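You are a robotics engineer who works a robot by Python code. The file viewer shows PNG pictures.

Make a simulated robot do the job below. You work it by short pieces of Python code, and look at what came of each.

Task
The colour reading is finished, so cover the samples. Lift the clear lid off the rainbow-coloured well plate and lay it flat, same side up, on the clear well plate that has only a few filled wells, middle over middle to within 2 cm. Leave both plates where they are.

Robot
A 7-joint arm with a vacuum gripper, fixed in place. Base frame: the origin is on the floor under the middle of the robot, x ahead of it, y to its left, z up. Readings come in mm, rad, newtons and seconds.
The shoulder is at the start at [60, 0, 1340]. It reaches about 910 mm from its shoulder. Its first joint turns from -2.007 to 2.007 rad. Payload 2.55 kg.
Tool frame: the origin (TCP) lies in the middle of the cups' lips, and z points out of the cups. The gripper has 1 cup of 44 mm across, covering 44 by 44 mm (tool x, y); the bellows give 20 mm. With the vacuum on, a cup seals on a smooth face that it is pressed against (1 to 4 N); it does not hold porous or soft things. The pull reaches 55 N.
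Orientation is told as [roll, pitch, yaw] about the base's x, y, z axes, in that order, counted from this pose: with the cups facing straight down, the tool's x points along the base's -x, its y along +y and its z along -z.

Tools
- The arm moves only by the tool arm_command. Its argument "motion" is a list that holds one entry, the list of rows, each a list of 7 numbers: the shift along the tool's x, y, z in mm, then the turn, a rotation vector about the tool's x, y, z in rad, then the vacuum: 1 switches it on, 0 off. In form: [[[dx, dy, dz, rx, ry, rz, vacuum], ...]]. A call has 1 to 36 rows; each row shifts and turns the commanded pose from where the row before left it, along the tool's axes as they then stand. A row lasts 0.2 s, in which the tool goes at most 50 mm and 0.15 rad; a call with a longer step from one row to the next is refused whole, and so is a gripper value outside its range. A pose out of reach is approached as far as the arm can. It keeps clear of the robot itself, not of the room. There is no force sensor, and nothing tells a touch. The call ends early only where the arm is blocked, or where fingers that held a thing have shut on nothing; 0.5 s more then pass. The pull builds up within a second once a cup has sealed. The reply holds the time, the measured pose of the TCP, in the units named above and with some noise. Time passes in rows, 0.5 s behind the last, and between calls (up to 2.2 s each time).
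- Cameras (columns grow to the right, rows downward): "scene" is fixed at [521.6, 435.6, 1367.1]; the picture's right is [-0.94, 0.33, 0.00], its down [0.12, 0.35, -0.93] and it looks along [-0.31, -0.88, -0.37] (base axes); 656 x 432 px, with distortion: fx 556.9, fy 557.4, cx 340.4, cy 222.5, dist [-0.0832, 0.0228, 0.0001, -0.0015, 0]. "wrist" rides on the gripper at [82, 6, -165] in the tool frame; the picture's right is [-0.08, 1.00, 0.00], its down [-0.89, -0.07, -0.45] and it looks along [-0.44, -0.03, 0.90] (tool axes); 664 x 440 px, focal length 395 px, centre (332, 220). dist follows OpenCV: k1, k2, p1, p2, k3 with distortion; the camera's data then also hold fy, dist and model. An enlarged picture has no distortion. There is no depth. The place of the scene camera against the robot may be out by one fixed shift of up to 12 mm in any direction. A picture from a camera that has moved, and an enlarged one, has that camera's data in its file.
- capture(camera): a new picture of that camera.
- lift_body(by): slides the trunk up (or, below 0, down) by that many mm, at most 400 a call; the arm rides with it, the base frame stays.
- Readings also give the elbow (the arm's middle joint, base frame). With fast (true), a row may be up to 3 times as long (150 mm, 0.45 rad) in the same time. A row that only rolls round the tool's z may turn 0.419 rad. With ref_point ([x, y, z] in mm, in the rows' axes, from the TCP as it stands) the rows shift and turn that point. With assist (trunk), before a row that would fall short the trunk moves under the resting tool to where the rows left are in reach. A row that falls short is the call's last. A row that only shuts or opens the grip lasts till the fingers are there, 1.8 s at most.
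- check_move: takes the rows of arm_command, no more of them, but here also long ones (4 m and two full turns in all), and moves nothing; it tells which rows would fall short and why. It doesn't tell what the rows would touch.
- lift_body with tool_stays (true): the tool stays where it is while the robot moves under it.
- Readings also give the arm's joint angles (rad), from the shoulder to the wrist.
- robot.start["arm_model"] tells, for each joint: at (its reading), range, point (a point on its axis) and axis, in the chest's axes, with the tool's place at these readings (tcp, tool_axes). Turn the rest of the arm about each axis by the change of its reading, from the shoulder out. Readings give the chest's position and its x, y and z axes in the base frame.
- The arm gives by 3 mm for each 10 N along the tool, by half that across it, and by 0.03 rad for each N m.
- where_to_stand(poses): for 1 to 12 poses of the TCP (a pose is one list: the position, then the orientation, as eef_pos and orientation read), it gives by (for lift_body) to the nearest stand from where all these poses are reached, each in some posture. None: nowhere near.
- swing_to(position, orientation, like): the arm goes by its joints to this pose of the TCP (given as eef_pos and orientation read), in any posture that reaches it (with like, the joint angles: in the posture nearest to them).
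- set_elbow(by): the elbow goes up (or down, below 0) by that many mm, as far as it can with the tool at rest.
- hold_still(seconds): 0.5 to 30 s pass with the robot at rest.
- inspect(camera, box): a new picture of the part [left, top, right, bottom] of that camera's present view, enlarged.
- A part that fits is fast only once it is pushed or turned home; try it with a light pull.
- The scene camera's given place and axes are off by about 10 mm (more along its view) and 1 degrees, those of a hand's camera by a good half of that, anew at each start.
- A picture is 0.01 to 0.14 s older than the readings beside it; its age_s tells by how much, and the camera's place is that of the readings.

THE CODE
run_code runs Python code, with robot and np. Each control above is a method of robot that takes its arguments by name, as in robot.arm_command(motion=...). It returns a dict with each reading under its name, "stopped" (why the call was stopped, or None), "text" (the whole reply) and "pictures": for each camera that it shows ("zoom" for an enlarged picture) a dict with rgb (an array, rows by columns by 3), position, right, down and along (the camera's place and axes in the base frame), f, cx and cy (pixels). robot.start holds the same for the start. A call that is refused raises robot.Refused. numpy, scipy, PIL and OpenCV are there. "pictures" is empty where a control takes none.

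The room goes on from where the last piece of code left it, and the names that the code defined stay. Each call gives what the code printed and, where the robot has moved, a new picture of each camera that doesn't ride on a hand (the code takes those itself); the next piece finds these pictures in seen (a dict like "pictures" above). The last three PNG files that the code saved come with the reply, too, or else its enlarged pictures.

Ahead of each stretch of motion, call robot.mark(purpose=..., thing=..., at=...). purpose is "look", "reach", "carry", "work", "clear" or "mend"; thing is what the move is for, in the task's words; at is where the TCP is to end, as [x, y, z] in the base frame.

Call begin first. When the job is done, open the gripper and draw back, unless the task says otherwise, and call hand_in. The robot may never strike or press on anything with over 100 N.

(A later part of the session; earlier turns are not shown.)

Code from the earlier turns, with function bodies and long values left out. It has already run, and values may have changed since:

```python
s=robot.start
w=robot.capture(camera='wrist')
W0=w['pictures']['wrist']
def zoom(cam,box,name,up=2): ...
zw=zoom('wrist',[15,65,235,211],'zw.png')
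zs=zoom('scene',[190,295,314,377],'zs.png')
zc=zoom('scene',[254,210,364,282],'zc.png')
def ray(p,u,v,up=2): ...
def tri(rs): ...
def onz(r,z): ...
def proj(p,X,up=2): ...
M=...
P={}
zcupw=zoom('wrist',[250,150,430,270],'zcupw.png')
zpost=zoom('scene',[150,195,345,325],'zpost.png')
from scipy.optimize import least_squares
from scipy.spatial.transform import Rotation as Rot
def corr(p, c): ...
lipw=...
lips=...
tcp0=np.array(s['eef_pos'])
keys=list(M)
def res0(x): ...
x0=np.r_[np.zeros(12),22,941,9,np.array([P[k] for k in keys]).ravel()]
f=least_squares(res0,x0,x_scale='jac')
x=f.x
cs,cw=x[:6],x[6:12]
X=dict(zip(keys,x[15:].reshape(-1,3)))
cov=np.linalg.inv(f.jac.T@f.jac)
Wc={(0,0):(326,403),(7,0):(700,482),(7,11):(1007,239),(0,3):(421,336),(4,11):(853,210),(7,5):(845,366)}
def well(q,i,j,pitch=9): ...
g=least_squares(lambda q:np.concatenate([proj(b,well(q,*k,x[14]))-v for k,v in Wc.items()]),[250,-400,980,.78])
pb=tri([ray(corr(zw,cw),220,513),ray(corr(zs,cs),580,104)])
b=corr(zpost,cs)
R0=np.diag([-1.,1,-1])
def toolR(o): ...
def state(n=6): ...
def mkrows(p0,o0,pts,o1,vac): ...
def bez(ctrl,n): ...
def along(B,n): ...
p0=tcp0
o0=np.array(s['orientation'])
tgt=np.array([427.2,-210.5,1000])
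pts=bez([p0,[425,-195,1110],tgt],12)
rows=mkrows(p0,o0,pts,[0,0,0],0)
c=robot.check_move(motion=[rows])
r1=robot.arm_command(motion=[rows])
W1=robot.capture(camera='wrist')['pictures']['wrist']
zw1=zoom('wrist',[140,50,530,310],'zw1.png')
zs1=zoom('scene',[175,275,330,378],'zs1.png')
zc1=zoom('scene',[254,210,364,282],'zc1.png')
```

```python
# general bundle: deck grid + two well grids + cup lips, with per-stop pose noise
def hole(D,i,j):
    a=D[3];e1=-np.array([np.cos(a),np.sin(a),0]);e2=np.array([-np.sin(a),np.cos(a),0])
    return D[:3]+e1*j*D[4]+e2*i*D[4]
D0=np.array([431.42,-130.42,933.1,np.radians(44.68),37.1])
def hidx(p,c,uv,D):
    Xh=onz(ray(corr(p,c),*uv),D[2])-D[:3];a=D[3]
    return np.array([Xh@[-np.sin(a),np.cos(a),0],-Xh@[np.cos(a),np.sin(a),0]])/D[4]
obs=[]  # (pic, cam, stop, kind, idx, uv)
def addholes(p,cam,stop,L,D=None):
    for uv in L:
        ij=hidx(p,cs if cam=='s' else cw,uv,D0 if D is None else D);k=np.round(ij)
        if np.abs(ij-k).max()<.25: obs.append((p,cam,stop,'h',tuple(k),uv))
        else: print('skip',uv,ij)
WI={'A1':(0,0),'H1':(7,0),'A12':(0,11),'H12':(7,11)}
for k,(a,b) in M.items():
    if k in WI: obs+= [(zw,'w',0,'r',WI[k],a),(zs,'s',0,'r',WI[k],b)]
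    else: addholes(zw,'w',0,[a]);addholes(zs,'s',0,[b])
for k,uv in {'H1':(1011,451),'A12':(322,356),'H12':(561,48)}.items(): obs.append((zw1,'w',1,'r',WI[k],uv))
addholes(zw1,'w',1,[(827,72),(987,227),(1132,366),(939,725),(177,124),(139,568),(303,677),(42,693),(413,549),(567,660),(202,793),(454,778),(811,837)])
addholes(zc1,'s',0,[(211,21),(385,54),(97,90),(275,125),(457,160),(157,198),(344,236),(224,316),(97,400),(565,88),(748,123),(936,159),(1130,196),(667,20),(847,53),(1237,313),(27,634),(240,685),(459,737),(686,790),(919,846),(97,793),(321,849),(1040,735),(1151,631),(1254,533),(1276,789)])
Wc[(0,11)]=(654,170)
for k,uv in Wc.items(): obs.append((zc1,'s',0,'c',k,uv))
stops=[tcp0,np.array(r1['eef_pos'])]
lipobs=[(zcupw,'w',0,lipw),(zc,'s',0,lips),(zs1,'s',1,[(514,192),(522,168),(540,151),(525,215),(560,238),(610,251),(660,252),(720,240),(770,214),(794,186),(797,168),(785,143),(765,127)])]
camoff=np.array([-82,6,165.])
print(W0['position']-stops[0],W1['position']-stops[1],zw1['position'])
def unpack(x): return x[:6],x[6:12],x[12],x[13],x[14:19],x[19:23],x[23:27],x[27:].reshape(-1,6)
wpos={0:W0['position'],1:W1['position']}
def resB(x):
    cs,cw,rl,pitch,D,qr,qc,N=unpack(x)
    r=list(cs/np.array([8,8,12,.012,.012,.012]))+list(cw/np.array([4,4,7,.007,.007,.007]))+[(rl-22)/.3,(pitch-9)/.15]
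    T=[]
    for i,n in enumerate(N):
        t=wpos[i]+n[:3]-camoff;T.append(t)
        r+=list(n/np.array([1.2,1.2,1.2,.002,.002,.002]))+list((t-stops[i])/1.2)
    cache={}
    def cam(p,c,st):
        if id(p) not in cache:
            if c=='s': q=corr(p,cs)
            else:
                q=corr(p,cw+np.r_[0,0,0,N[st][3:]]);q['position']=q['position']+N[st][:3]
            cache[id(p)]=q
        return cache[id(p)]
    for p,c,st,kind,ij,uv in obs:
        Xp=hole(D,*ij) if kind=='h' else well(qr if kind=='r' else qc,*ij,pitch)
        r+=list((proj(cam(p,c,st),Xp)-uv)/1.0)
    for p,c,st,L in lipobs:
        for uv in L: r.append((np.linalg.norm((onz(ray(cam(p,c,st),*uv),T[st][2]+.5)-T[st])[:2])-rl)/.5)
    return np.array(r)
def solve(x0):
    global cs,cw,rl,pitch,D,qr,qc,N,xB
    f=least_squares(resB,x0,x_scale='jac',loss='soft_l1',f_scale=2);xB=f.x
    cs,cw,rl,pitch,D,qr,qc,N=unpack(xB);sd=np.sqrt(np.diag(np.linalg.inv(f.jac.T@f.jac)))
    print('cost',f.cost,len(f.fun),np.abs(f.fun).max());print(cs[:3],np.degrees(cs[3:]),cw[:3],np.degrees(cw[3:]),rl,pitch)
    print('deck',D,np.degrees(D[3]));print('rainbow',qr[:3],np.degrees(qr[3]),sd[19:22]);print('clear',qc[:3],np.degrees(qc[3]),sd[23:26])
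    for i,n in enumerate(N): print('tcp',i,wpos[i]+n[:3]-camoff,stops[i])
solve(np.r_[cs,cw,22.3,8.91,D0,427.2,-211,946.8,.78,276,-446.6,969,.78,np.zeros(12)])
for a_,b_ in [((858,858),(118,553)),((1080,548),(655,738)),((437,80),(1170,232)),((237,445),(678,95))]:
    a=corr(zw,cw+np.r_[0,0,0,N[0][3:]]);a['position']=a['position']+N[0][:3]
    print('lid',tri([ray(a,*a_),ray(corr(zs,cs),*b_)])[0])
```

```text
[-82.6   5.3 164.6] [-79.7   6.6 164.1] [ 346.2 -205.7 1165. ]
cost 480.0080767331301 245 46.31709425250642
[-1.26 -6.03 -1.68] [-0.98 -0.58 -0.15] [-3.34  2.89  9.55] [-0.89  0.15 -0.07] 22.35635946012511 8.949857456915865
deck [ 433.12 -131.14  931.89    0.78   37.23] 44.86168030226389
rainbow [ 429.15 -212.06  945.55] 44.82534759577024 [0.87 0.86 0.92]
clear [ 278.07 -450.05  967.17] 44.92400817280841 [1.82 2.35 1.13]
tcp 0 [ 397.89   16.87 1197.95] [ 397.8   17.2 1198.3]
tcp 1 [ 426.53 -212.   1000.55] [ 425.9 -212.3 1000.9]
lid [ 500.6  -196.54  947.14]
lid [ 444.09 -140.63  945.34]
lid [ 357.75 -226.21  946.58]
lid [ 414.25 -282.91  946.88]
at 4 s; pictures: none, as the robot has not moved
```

```python
def obsres():
    r=resB(xB);n0=14+9*len(N);return r[n0:n0+2*len(obs)].reshape(-1,2)
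rr=obsres()
for o,e in zip(obs,rr):
    if np.abs(e).max()>1.5: print(o[1:],e)
obs=[o for o,e in zip(obs,rr) if np.abs(e).max()<5]
solve(xB)
rr=obsres()
for o,e in zip(obs,rr):
    if np.abs(e).max()>1.5: print(o[1:],e)
za=zoom('scene',[195,335,265,381],'za.png')
zb=zoom('wrist',[135,110,245,183],'zb.png')
zd=zoom('wrist',[390,140,500,213],'zd.png')
```

```text
('w', 0, 'h', (np.float64(-2.0), np.float64(-1.0)), (1062, 839)) [36.35 23.72]
('s', 0, 'h', (np.float64(-2.0), np.float64(-1.0)), (111, 822)) [-46.32  39.98]
('s', 0, 'h', (np.float64(-3.0), np.float64(1.0)), (213, 458)) [ 1.51 -0.29]
('w', 1, 'r', (7, 0), (1011, 451)) [-1.62 -0.28]
('w', 1, 'h', (np.float64(-0.0), np.float64(-0.0)), (1132, 366)) [-2.04 -0.9 ]
('w', 1, 'h', (np.float64(-2.0), np.float64(-1.0)), (939, 725)) [26.18 19.48]
('w', 1, 'h', (np.float64(-3.0), np.float64(-1.0)), (811, 837)) [26.46 16.97]
('s', 0, 'h', (np.float64(-1.0), np.float64(7.0)), (919, 846)) [1.73 1.07]
cost 26.449212943102314 237 1.9418569764948188
[-1.22 -5.99 -2.79] [-0.97 -0.57 -0.14] [-2.86  3.17 10.19] [-0.74 -0.14 -0.15] 22.34987992017872 8.973386650025022
deck [ 433.04 -132.22  930.75    0.78   37.39] 44.847507276076364
rainbow [ 428.99 -213.4   944.54] 44.82209694443323 [0.87 0.84 0.91]
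clear [ 277.56 -451.35  966.67] 44.91025412318943 [1.82 2.32 1.12]
tcp 0 [ 397.81   16.82 1197.94] [ 397.8   17.2 1198.3]
tcp 1 [ 426.63 -211.96 1000.55] [ 425.9 -212.3 1000.9]
('s', 0, 'h', (np.float64(-1.0), np.float64(7.0)), (919, 846)) [1.94 1.05]
za.png (437, 656, 3) 5128.6 1352.8 -1038.8
zb.png (440, 664, 3) 2382.3 1187.9 663.0
zd.png (440, 664, 3) 2382.3 -349.1 482.2
at 4 s; pictures: za.png, zb.png, zd.png
```

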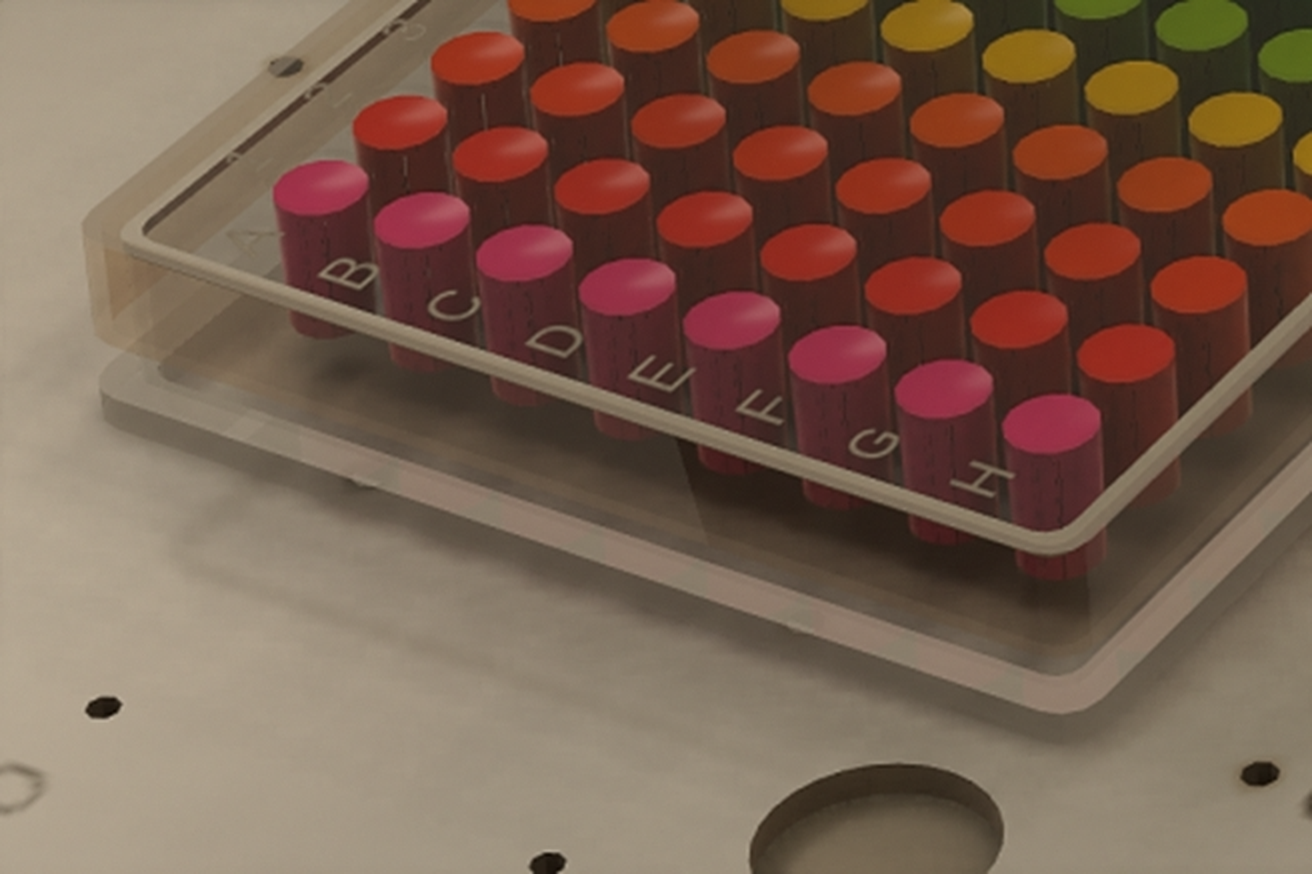

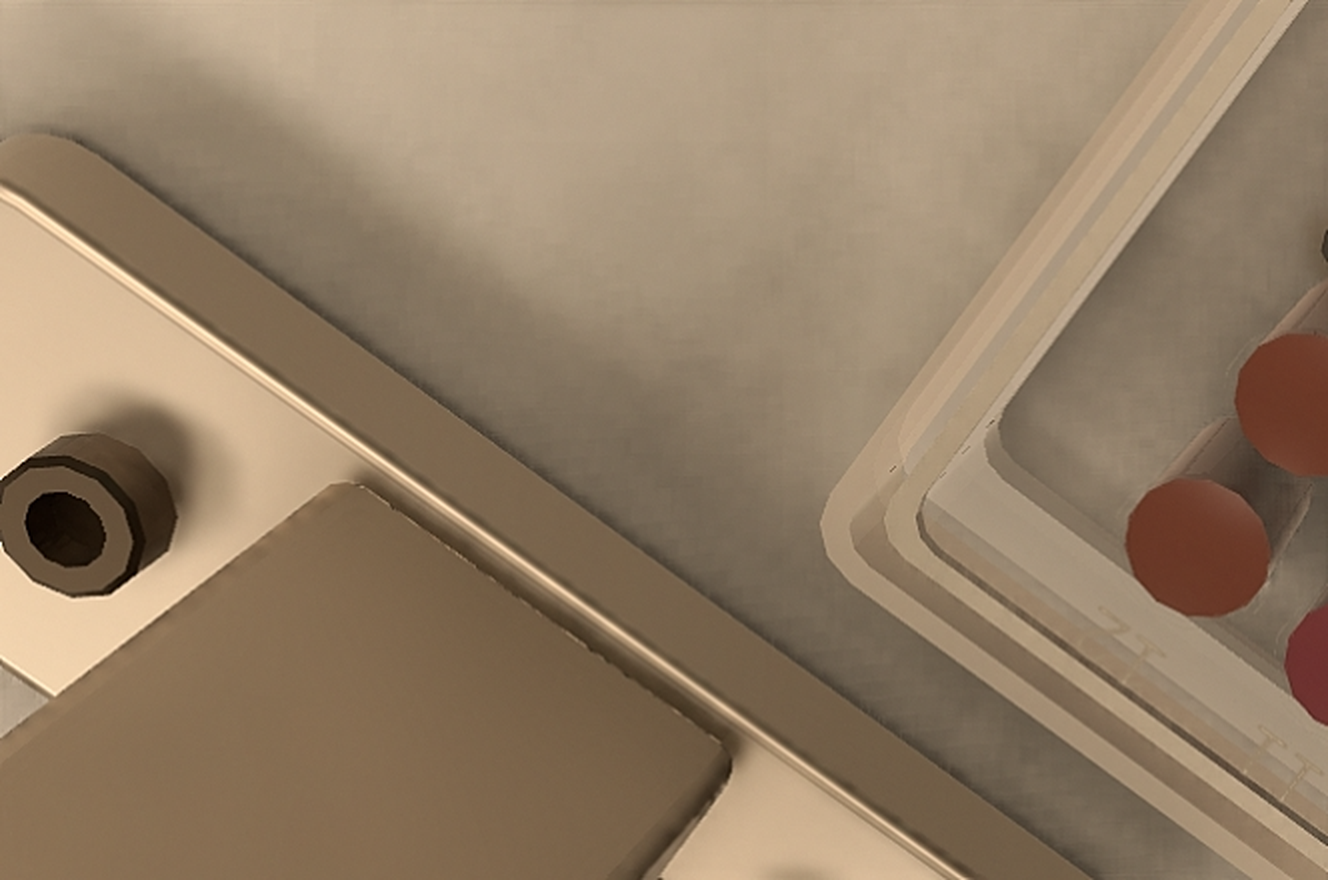

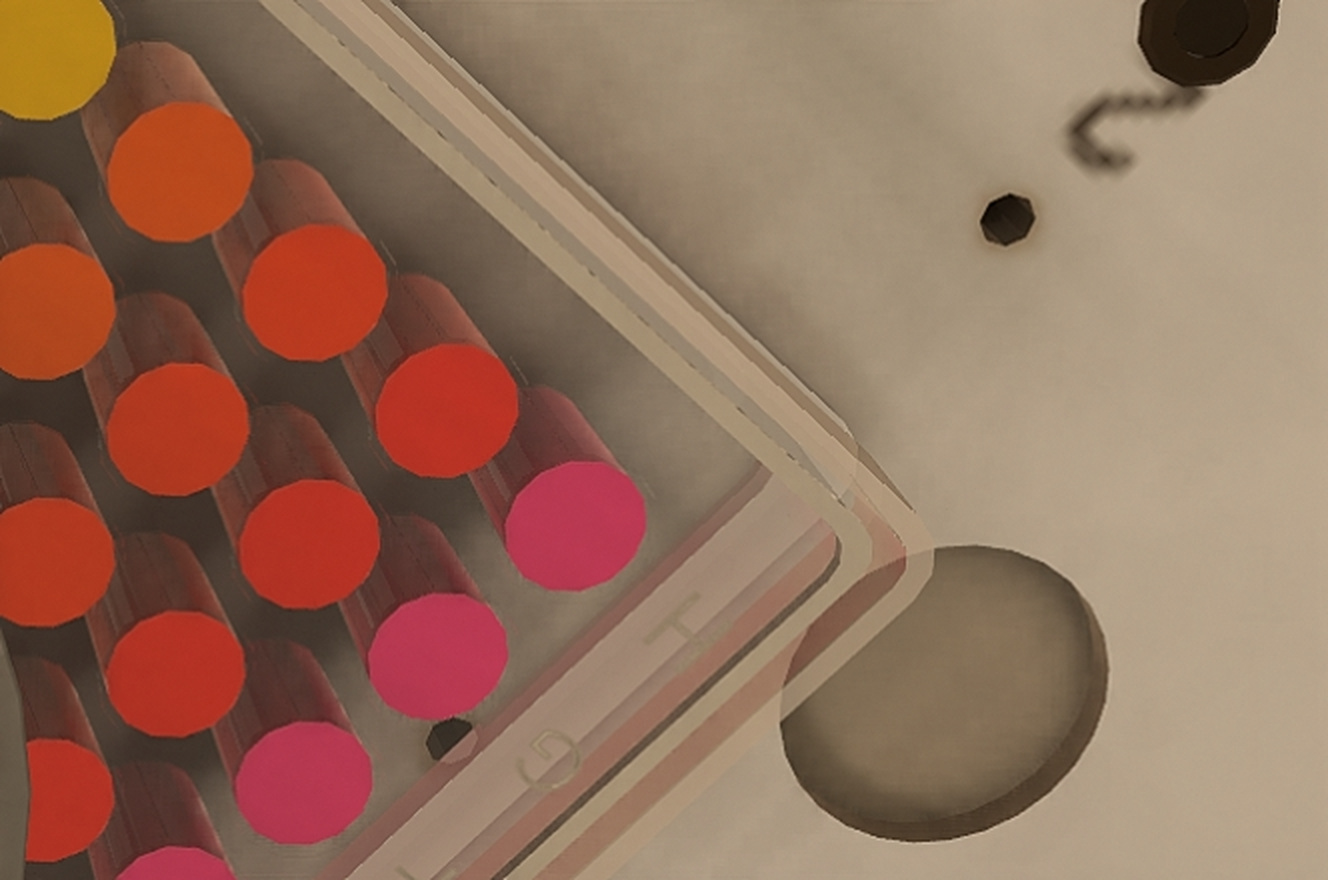

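```python
p1=np.array([426.7,-211.8,1000.4]);pg=np.array([429.0,-213.3,942.0])
pts=bez([p1,[429,-213.3,975],[429,-213.3,960],pg],7)
rows=mkrows(p1,[0,0,0],pts,[0,0,0],[0,0,0,0,1,1,1])
robot.mark(purpose='reach',thing='clear lid on the rainbow-coloured well plate',at=pg.tolist())
r2=robot.arm_command(motion=[rows+[[0,0,0,0,0,0,1]]*2]);print(r2['text'])
W2=robot.capture(camera='wrist')['pictures']['wrist'];print(W2['position']-camoff)
zw2=zoom('wrist',[60,20,604,380],'zw2.png')
zs2=zoom('scene',[175,275,330,378],'zs2.png')
```

```text
time: 5.4
eef_pos: [427.4, -213.0, 945.2]
orientation: [0.0, -0.005, 0.001]
joint angles: [0.527, 0.862, 0.152, 1.726, 0.003, 0.401, -0.529]
elbow: [293.6, -133.6, 1492.6]
joints allow a turn about the tool's z of: [3.491, -2.443]
trunk travel left (down, up): [-892.0, 98.0]
chest position: [-4.0, 3.1, 1339.9]
chest axes: [[1.0, 0.0, 0.0027], [0.0, 1.0, -0.0019], [-0.0027, 0.0019, 1.0]]
[ 427.4 -212.5  945.6]
zw2.png (440, 664, 3) 482.4 332.0 244.4
zs2.png (437, 656, 3) 2324.0 698.7 -219.2
at 5 s; pictures: scene, zw2.png, zs2.png
```

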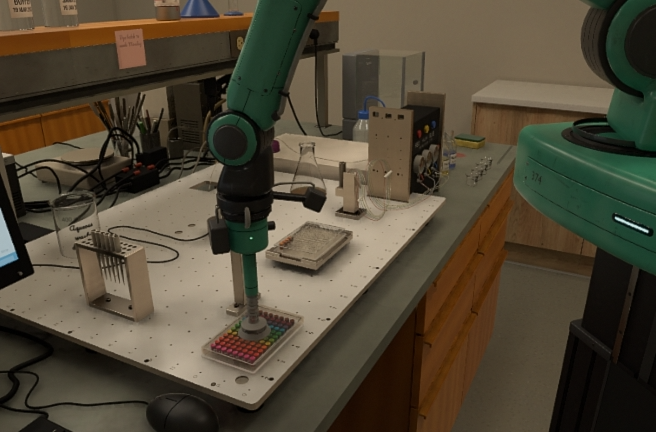

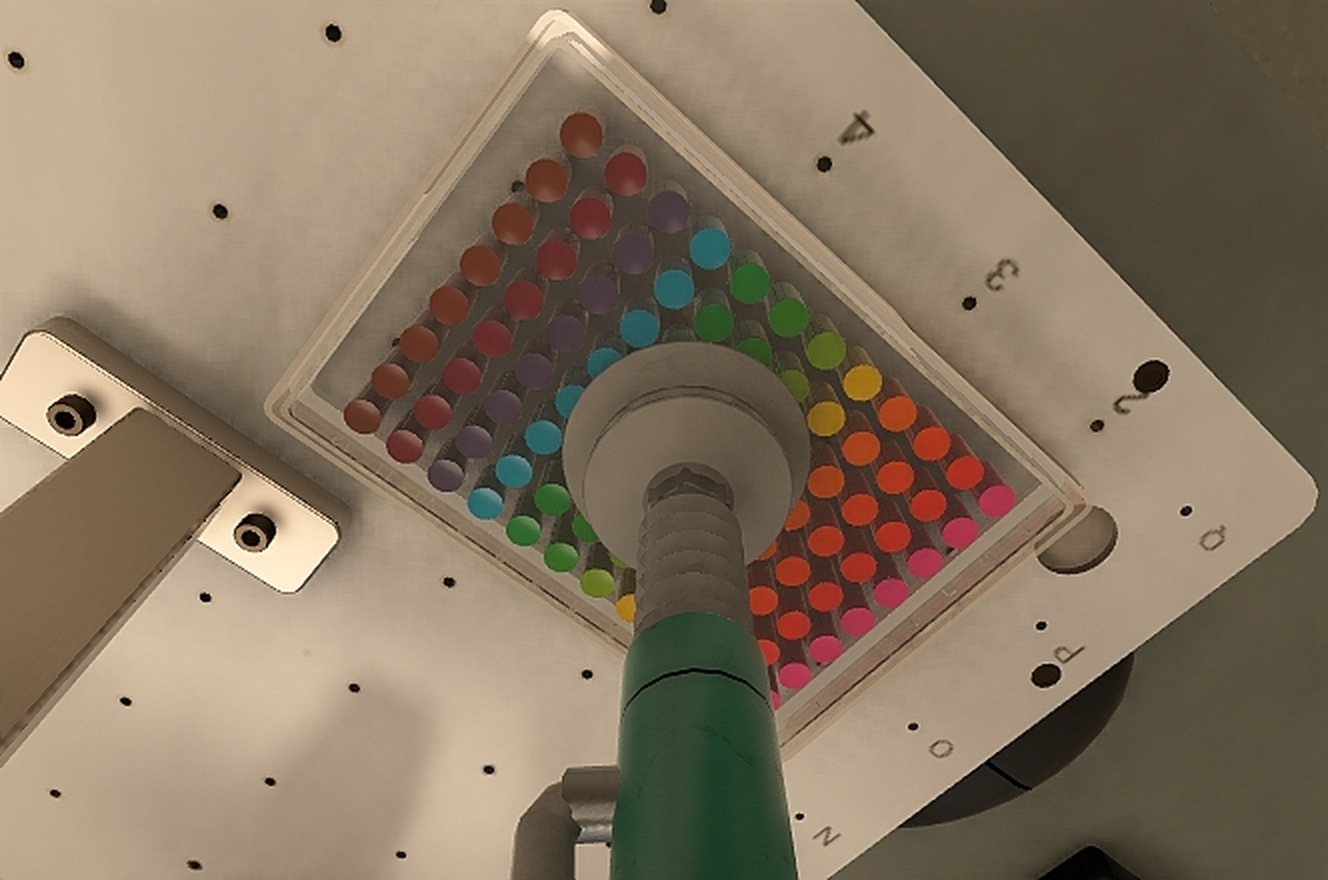

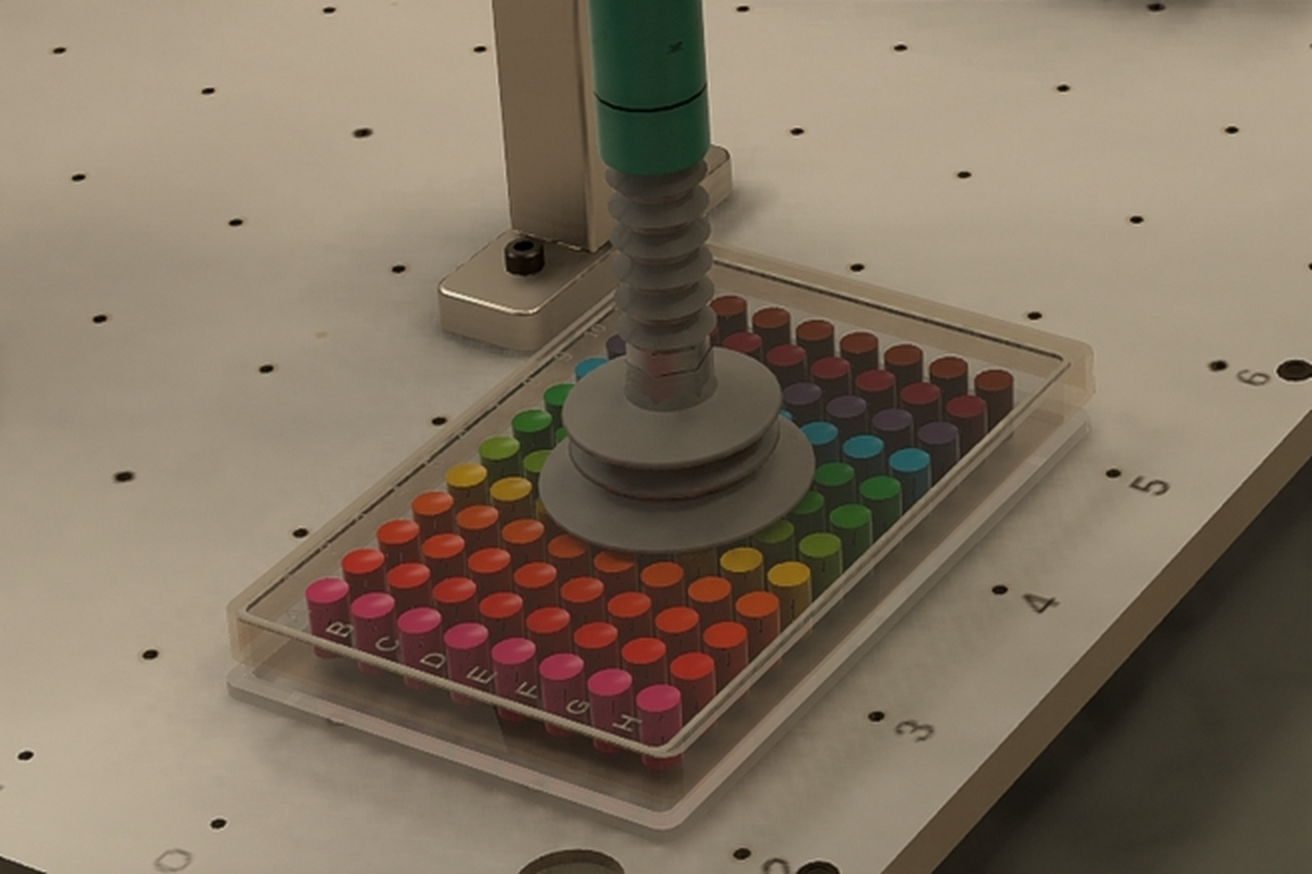

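```python
pl=np.array([416.0,-208.0,1000.0])
pts=bez([pg,pg+[0,0,30],pg+[0,0,50],pl],8)
print(pts)
rows=mkrows(pg,[0,0,0],pts,[0,0,0],1)
robot.mark(purpose='carry',thing='clear lid',at=[277.6,-451.4,968])
r3=robot.arm_command(motion=[rows]);print(r3['text'])
W3=robot.capture(camera='wrist')['pictures']['wrist'];print(W3['position']-camoff)
zw3=zoom('wrist',[60,20,604,380],'zw3.png')
zs3=zoom('scene',[160,245,360,378],'zs3.png')
```

```text
[[ 429.   -213.3   944.68]
 [ 428.98 -213.29  951.73]
 [ 428.82 -213.23  961.71]
 [ 428.16 -212.96  973.12]
 [ 426.3  -212.2   984.37]
 [ 422.56 -210.67  993.45]
 [ 418.07 -208.85  998.54]
 [ 416.   -208.   1000.  ]]
time: 7.5
eef_pos: [412.9, -206.9, 999.9]
orientation: [-0.001, 0.002, 0.0]
joint angles: [0.529, 0.693, 0.141, 1.847, -0.003, 0.464, -0.525]
elbow: [267.0, -121.6, 1540.6]
joints allow a turn about the tool's z of: [3.491, -2.443]
trunk travel left (down, up): [-892.0, 98.0]
chest position: [-3.3, 3.1, 1340.3]
chest axes: [[1.0, 0.0, 0.002], [0.0, 1.0, -0.0016], [-0.002, 0.0016, 1.0]]
[ 414.3 -206.4 1000.8]
zw3.png (440, 664, 3) 482.4 332.0 244.4
zs3.png (437, 656, 3) 1803.4 591.7 -72.9
at 7 s; pictures: scene, zw3.png, zs3.png
```

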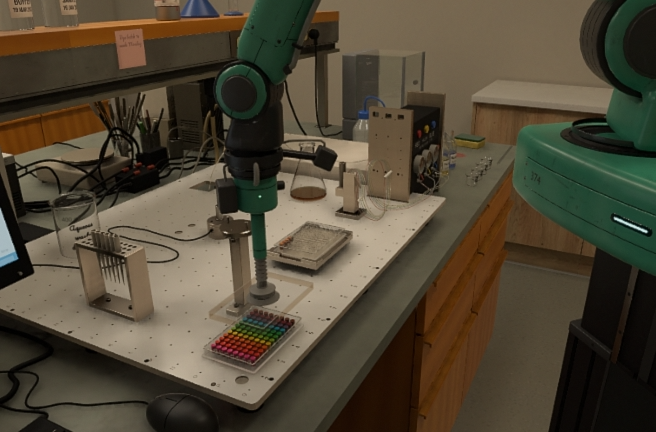

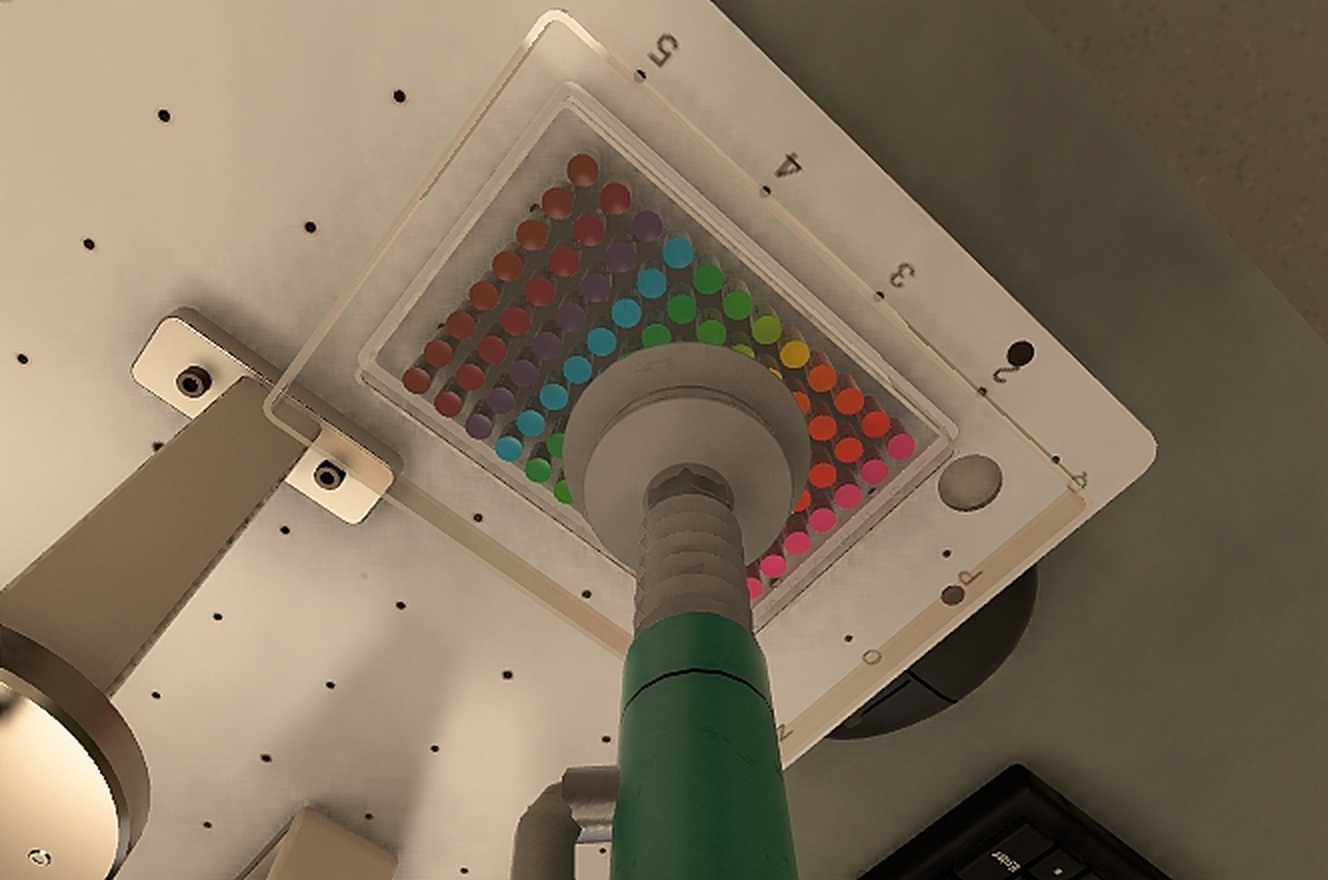

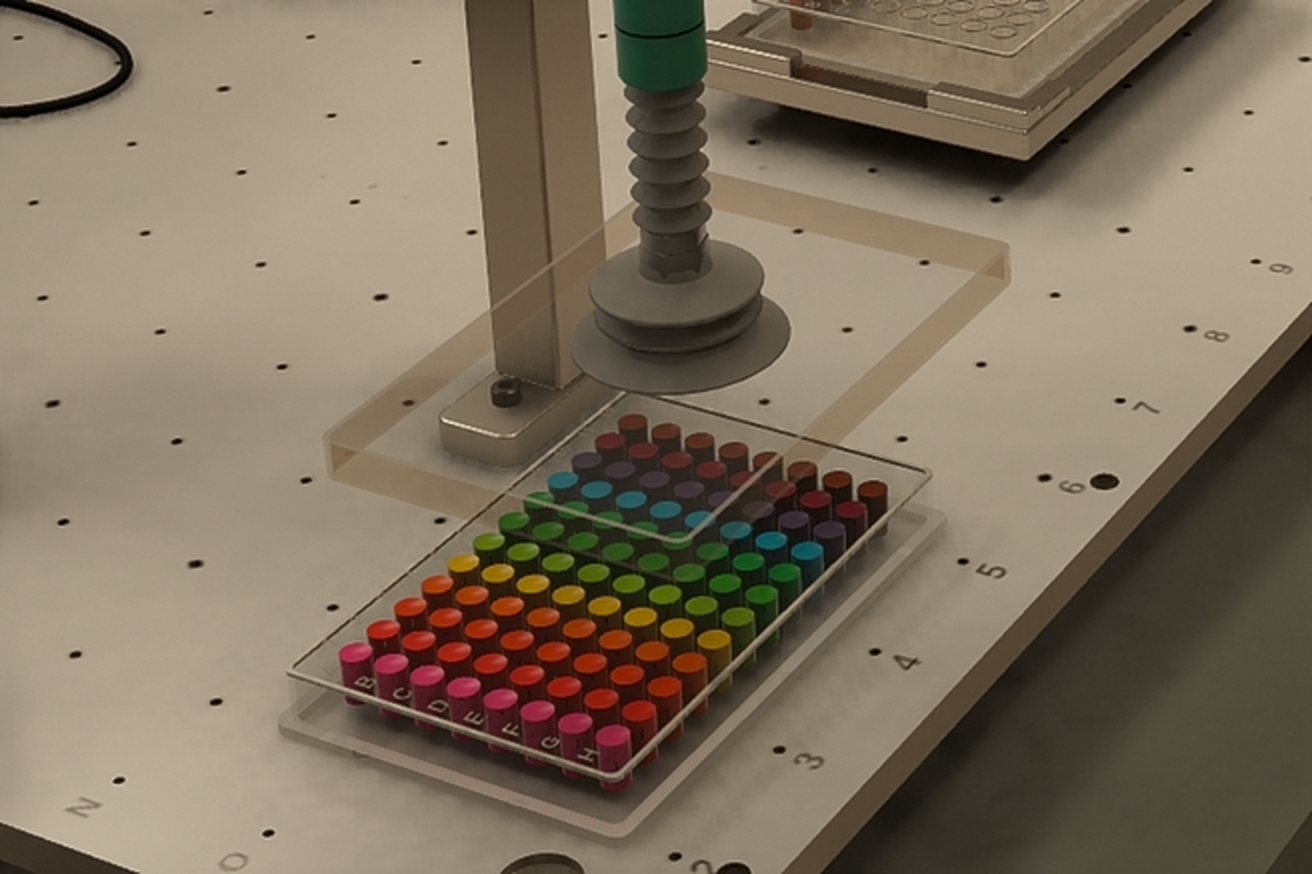

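```python
a3=corr(zw3,cw);t3=W3['position']-camoff
cn=[onz(ray(a3,*uv),t3[2])-t3 for uv in[(556,8),(262,407),(1087,503)]];print(cn,(cn[1]+cn[2])/2)
d=cn[2]-cn[0];print(np.linalg.norm(d),np.degrees(np.arctan2(d[1],d[0])))
postc=[onz(ray(a3,*uv),941) for uv in[(244,376),(321,428)]];print(postc)
for z in(1055,1065,1075): print(z,[onz(ray(a3,*uv),z)[:2] for uv in[(0,648),(70,697),(115,765),(128,830)]],onz(ray(corr(zpost,cs),596,212),z))
e1=-np.array([np.cos(qr[3]),np.sin(qr[3]),0]);e2=np.array([np.sin(qr[3]),-np.cos(qr[3]),0])
def AL(a,l,z): return np.r_[(qr[:3]+a*e1+l*e2)[:2],z]
p3=(t3+np.array(r3['eef_pos']))/2
ph=np.array([qc[0],qc[1],987.])-np.r_[((cn[1]+cn[2])/2)[:2],0]
pts=bez([p3,AL(150,-25,1012),AL(235,-30,1016),ph+[0,8,20],ph],14)
print([((q-qr[:3])@e1,(q-qr[:3])@e2) for q in postc])
print(np.c_[(pts-qr[:3])@e1,(pts-qr[:3])@e2,pts[:,2]])
rows=mkrows(p3,[0,0,0],pts,[0,0,0],1);print(robot.check_move(motion=[rows])['text'])
```

```text
[array([-74.4 , -14.05,   0.  ]), array([-16.02, -73.69,   0.  ]), array([14.15, 73.02,  0.  ])] [-0.94 -0.34  0.  ]
124.18985473842723 44.516068316065095
[array([ 412.49, -311.25,  941.  ]), array([ 427.2 , -296.11,  941.  ])]
1055 [array([ 408.96, -297.41]), array([ 417.59, -291.11]), array([ 429.9, -289.1]), array([ 442.36, -291.43])] [ 422.9  -327.06 1055.  ]
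1065 [array([ 402.21, -288.33]), array([ 410.01, -282.64]), array([ 421.12, -280.83]), array([ 432.37, -282.94])] [ 426.03 -303.13 1065.  ]
1075 [array([ 395.47, -279.25]), array([ 402.43, -274.18]), array([ 412.35, -272.56]), array([ 422.39, -274.44])] [ 429.17 -279.2  1075.  ]
[(np.float64(80.68726319779526), np.float64(57.7732628254216)), (np.float64(59.580475814319946), np.float64(57.39945688925044))]
[[  10.57  -15.92 1000.71]
 [  22.89  -16.71 1001.69]
 [  41.83  -17.86 1003.16]
 [  66.08  -19.05 1004.95]
 [  94.32  -19.75 1006.87]
 [ 125.24  -19.1  1008.66]
 [ 157.34  -15.9  1010.  ]
 [ 188.82   -8.76 1010.47]
 [ 217.31    3.21 1009.57]
 [ 240.44   19.25 1006.97]
 [ 257.     36.5  1002.67]
 [ 267.42   51.33  996.99]
 [ 272.81   60.39  990.6 ]
 [ 274.25   62.45  987.  ]]
every row is in reach
at 7 s; pictures: scene
```

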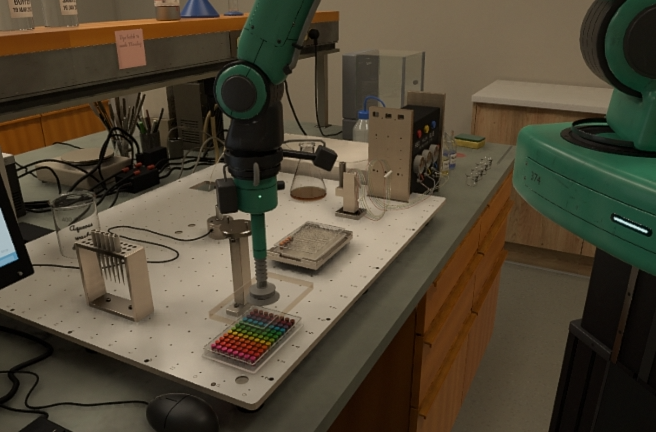

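```python
robot.mark(purpose='carry',thing='clear lid onto the clear well plate',at=[float(ph[0]),float(ph[1]),968])
r4=robot.arm_command(motion=[rows]);print(r4['text'],ph)
W4=robot.capture(camera='wrist')['pictures']['wrist'];print(W4['position']-camoff)
zw4=zoom('wrist',[80,15,584,349],'zw4.png')
zs4=zoom('scene',[250,200,370,280],'zs4.png')
```

```text
time: 11.4
eef_pos: [281.5, -453.1, 987.8]
orientation: [-0.001, 0.002, 0.0]
joint angles: [1.115, 0.955, 0.066, 1.44, -0.005, 0.682, -1.112]
elbow: [183.9, -249.4, 1483.8]
joints allow a turn about the tool's z of: [4.014, -1.92]
trunk travel left (down, up): [-892.0, 98.0]
chest position: [-2.3, 2.9, 1340.0]
chest axes: [[1.0, 0.0, 0.0016], [0.0, 1.0, -0.0023], [-0.0016, 0.0023, 1.0]] [ 278.49 -451.01  987.  ]
[ 281.1 -453.1  986.7]
zw4.png (440, 664, 3) 520.7 332.0 270.1
zs4.png (437, 656, 3) 3038.5 494.2 122.7
at 11 s; pictures: scene, zw4.png, zs4.png
```

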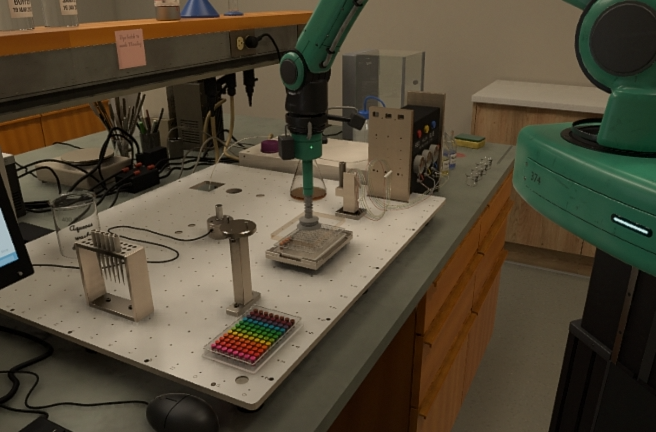

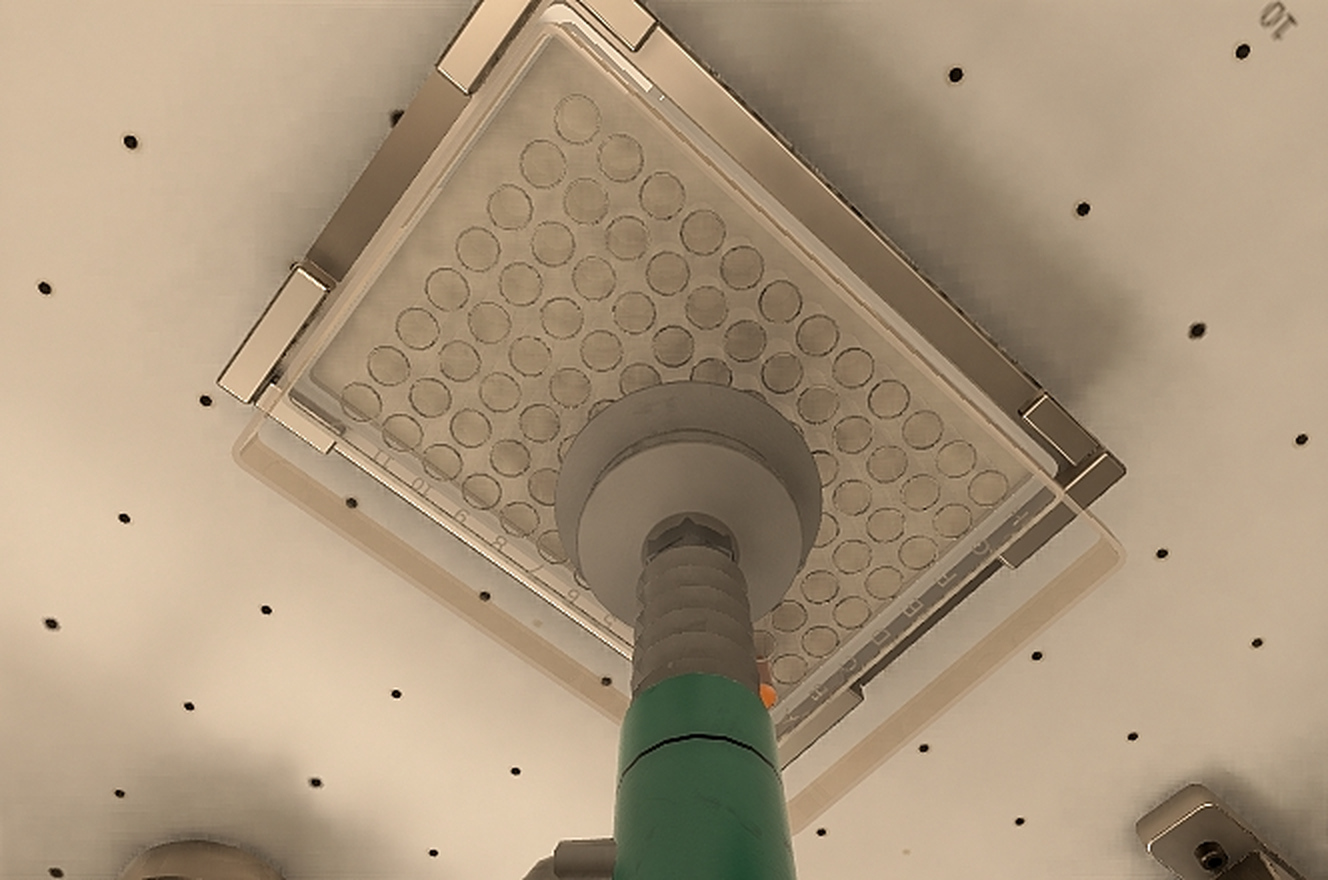

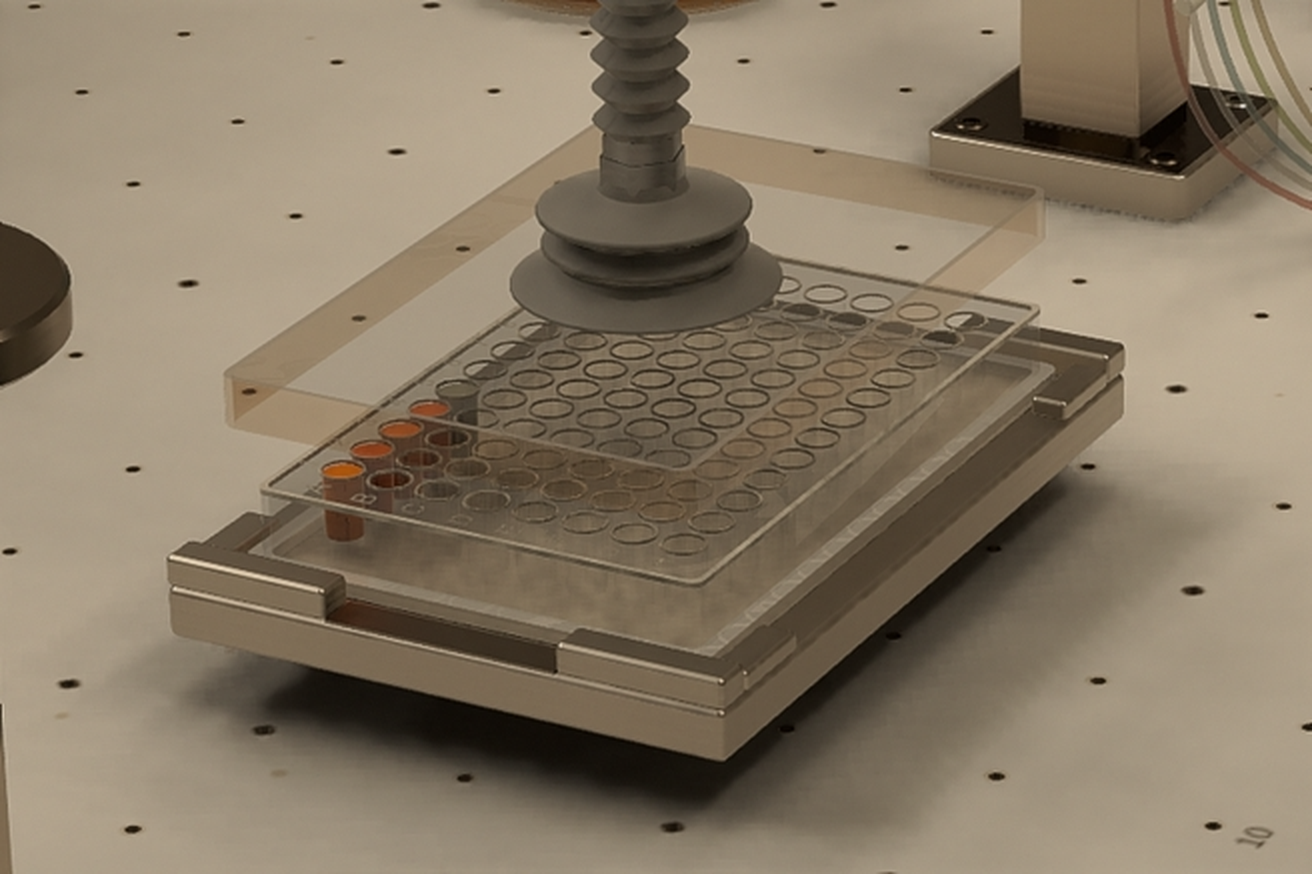

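```python
zL=zoom('wrist',[150,100,315,209],'zL.png')
zR=zoom('wrist',[370,165,535,274],'zR.png')
zT=zoom('wrist',[215,5,380,114],'zT.png')
```

```text
zL.png (440, 664, 3) 1590.5 732.4 483.6
zR.png (440, 664, 3) 1590.5 -152.9 222.0
zT.png (440, 664, 3) 1590.5 470.8 865.9
at 11 s; pictures: zL.png, zR.png, zT.png
```

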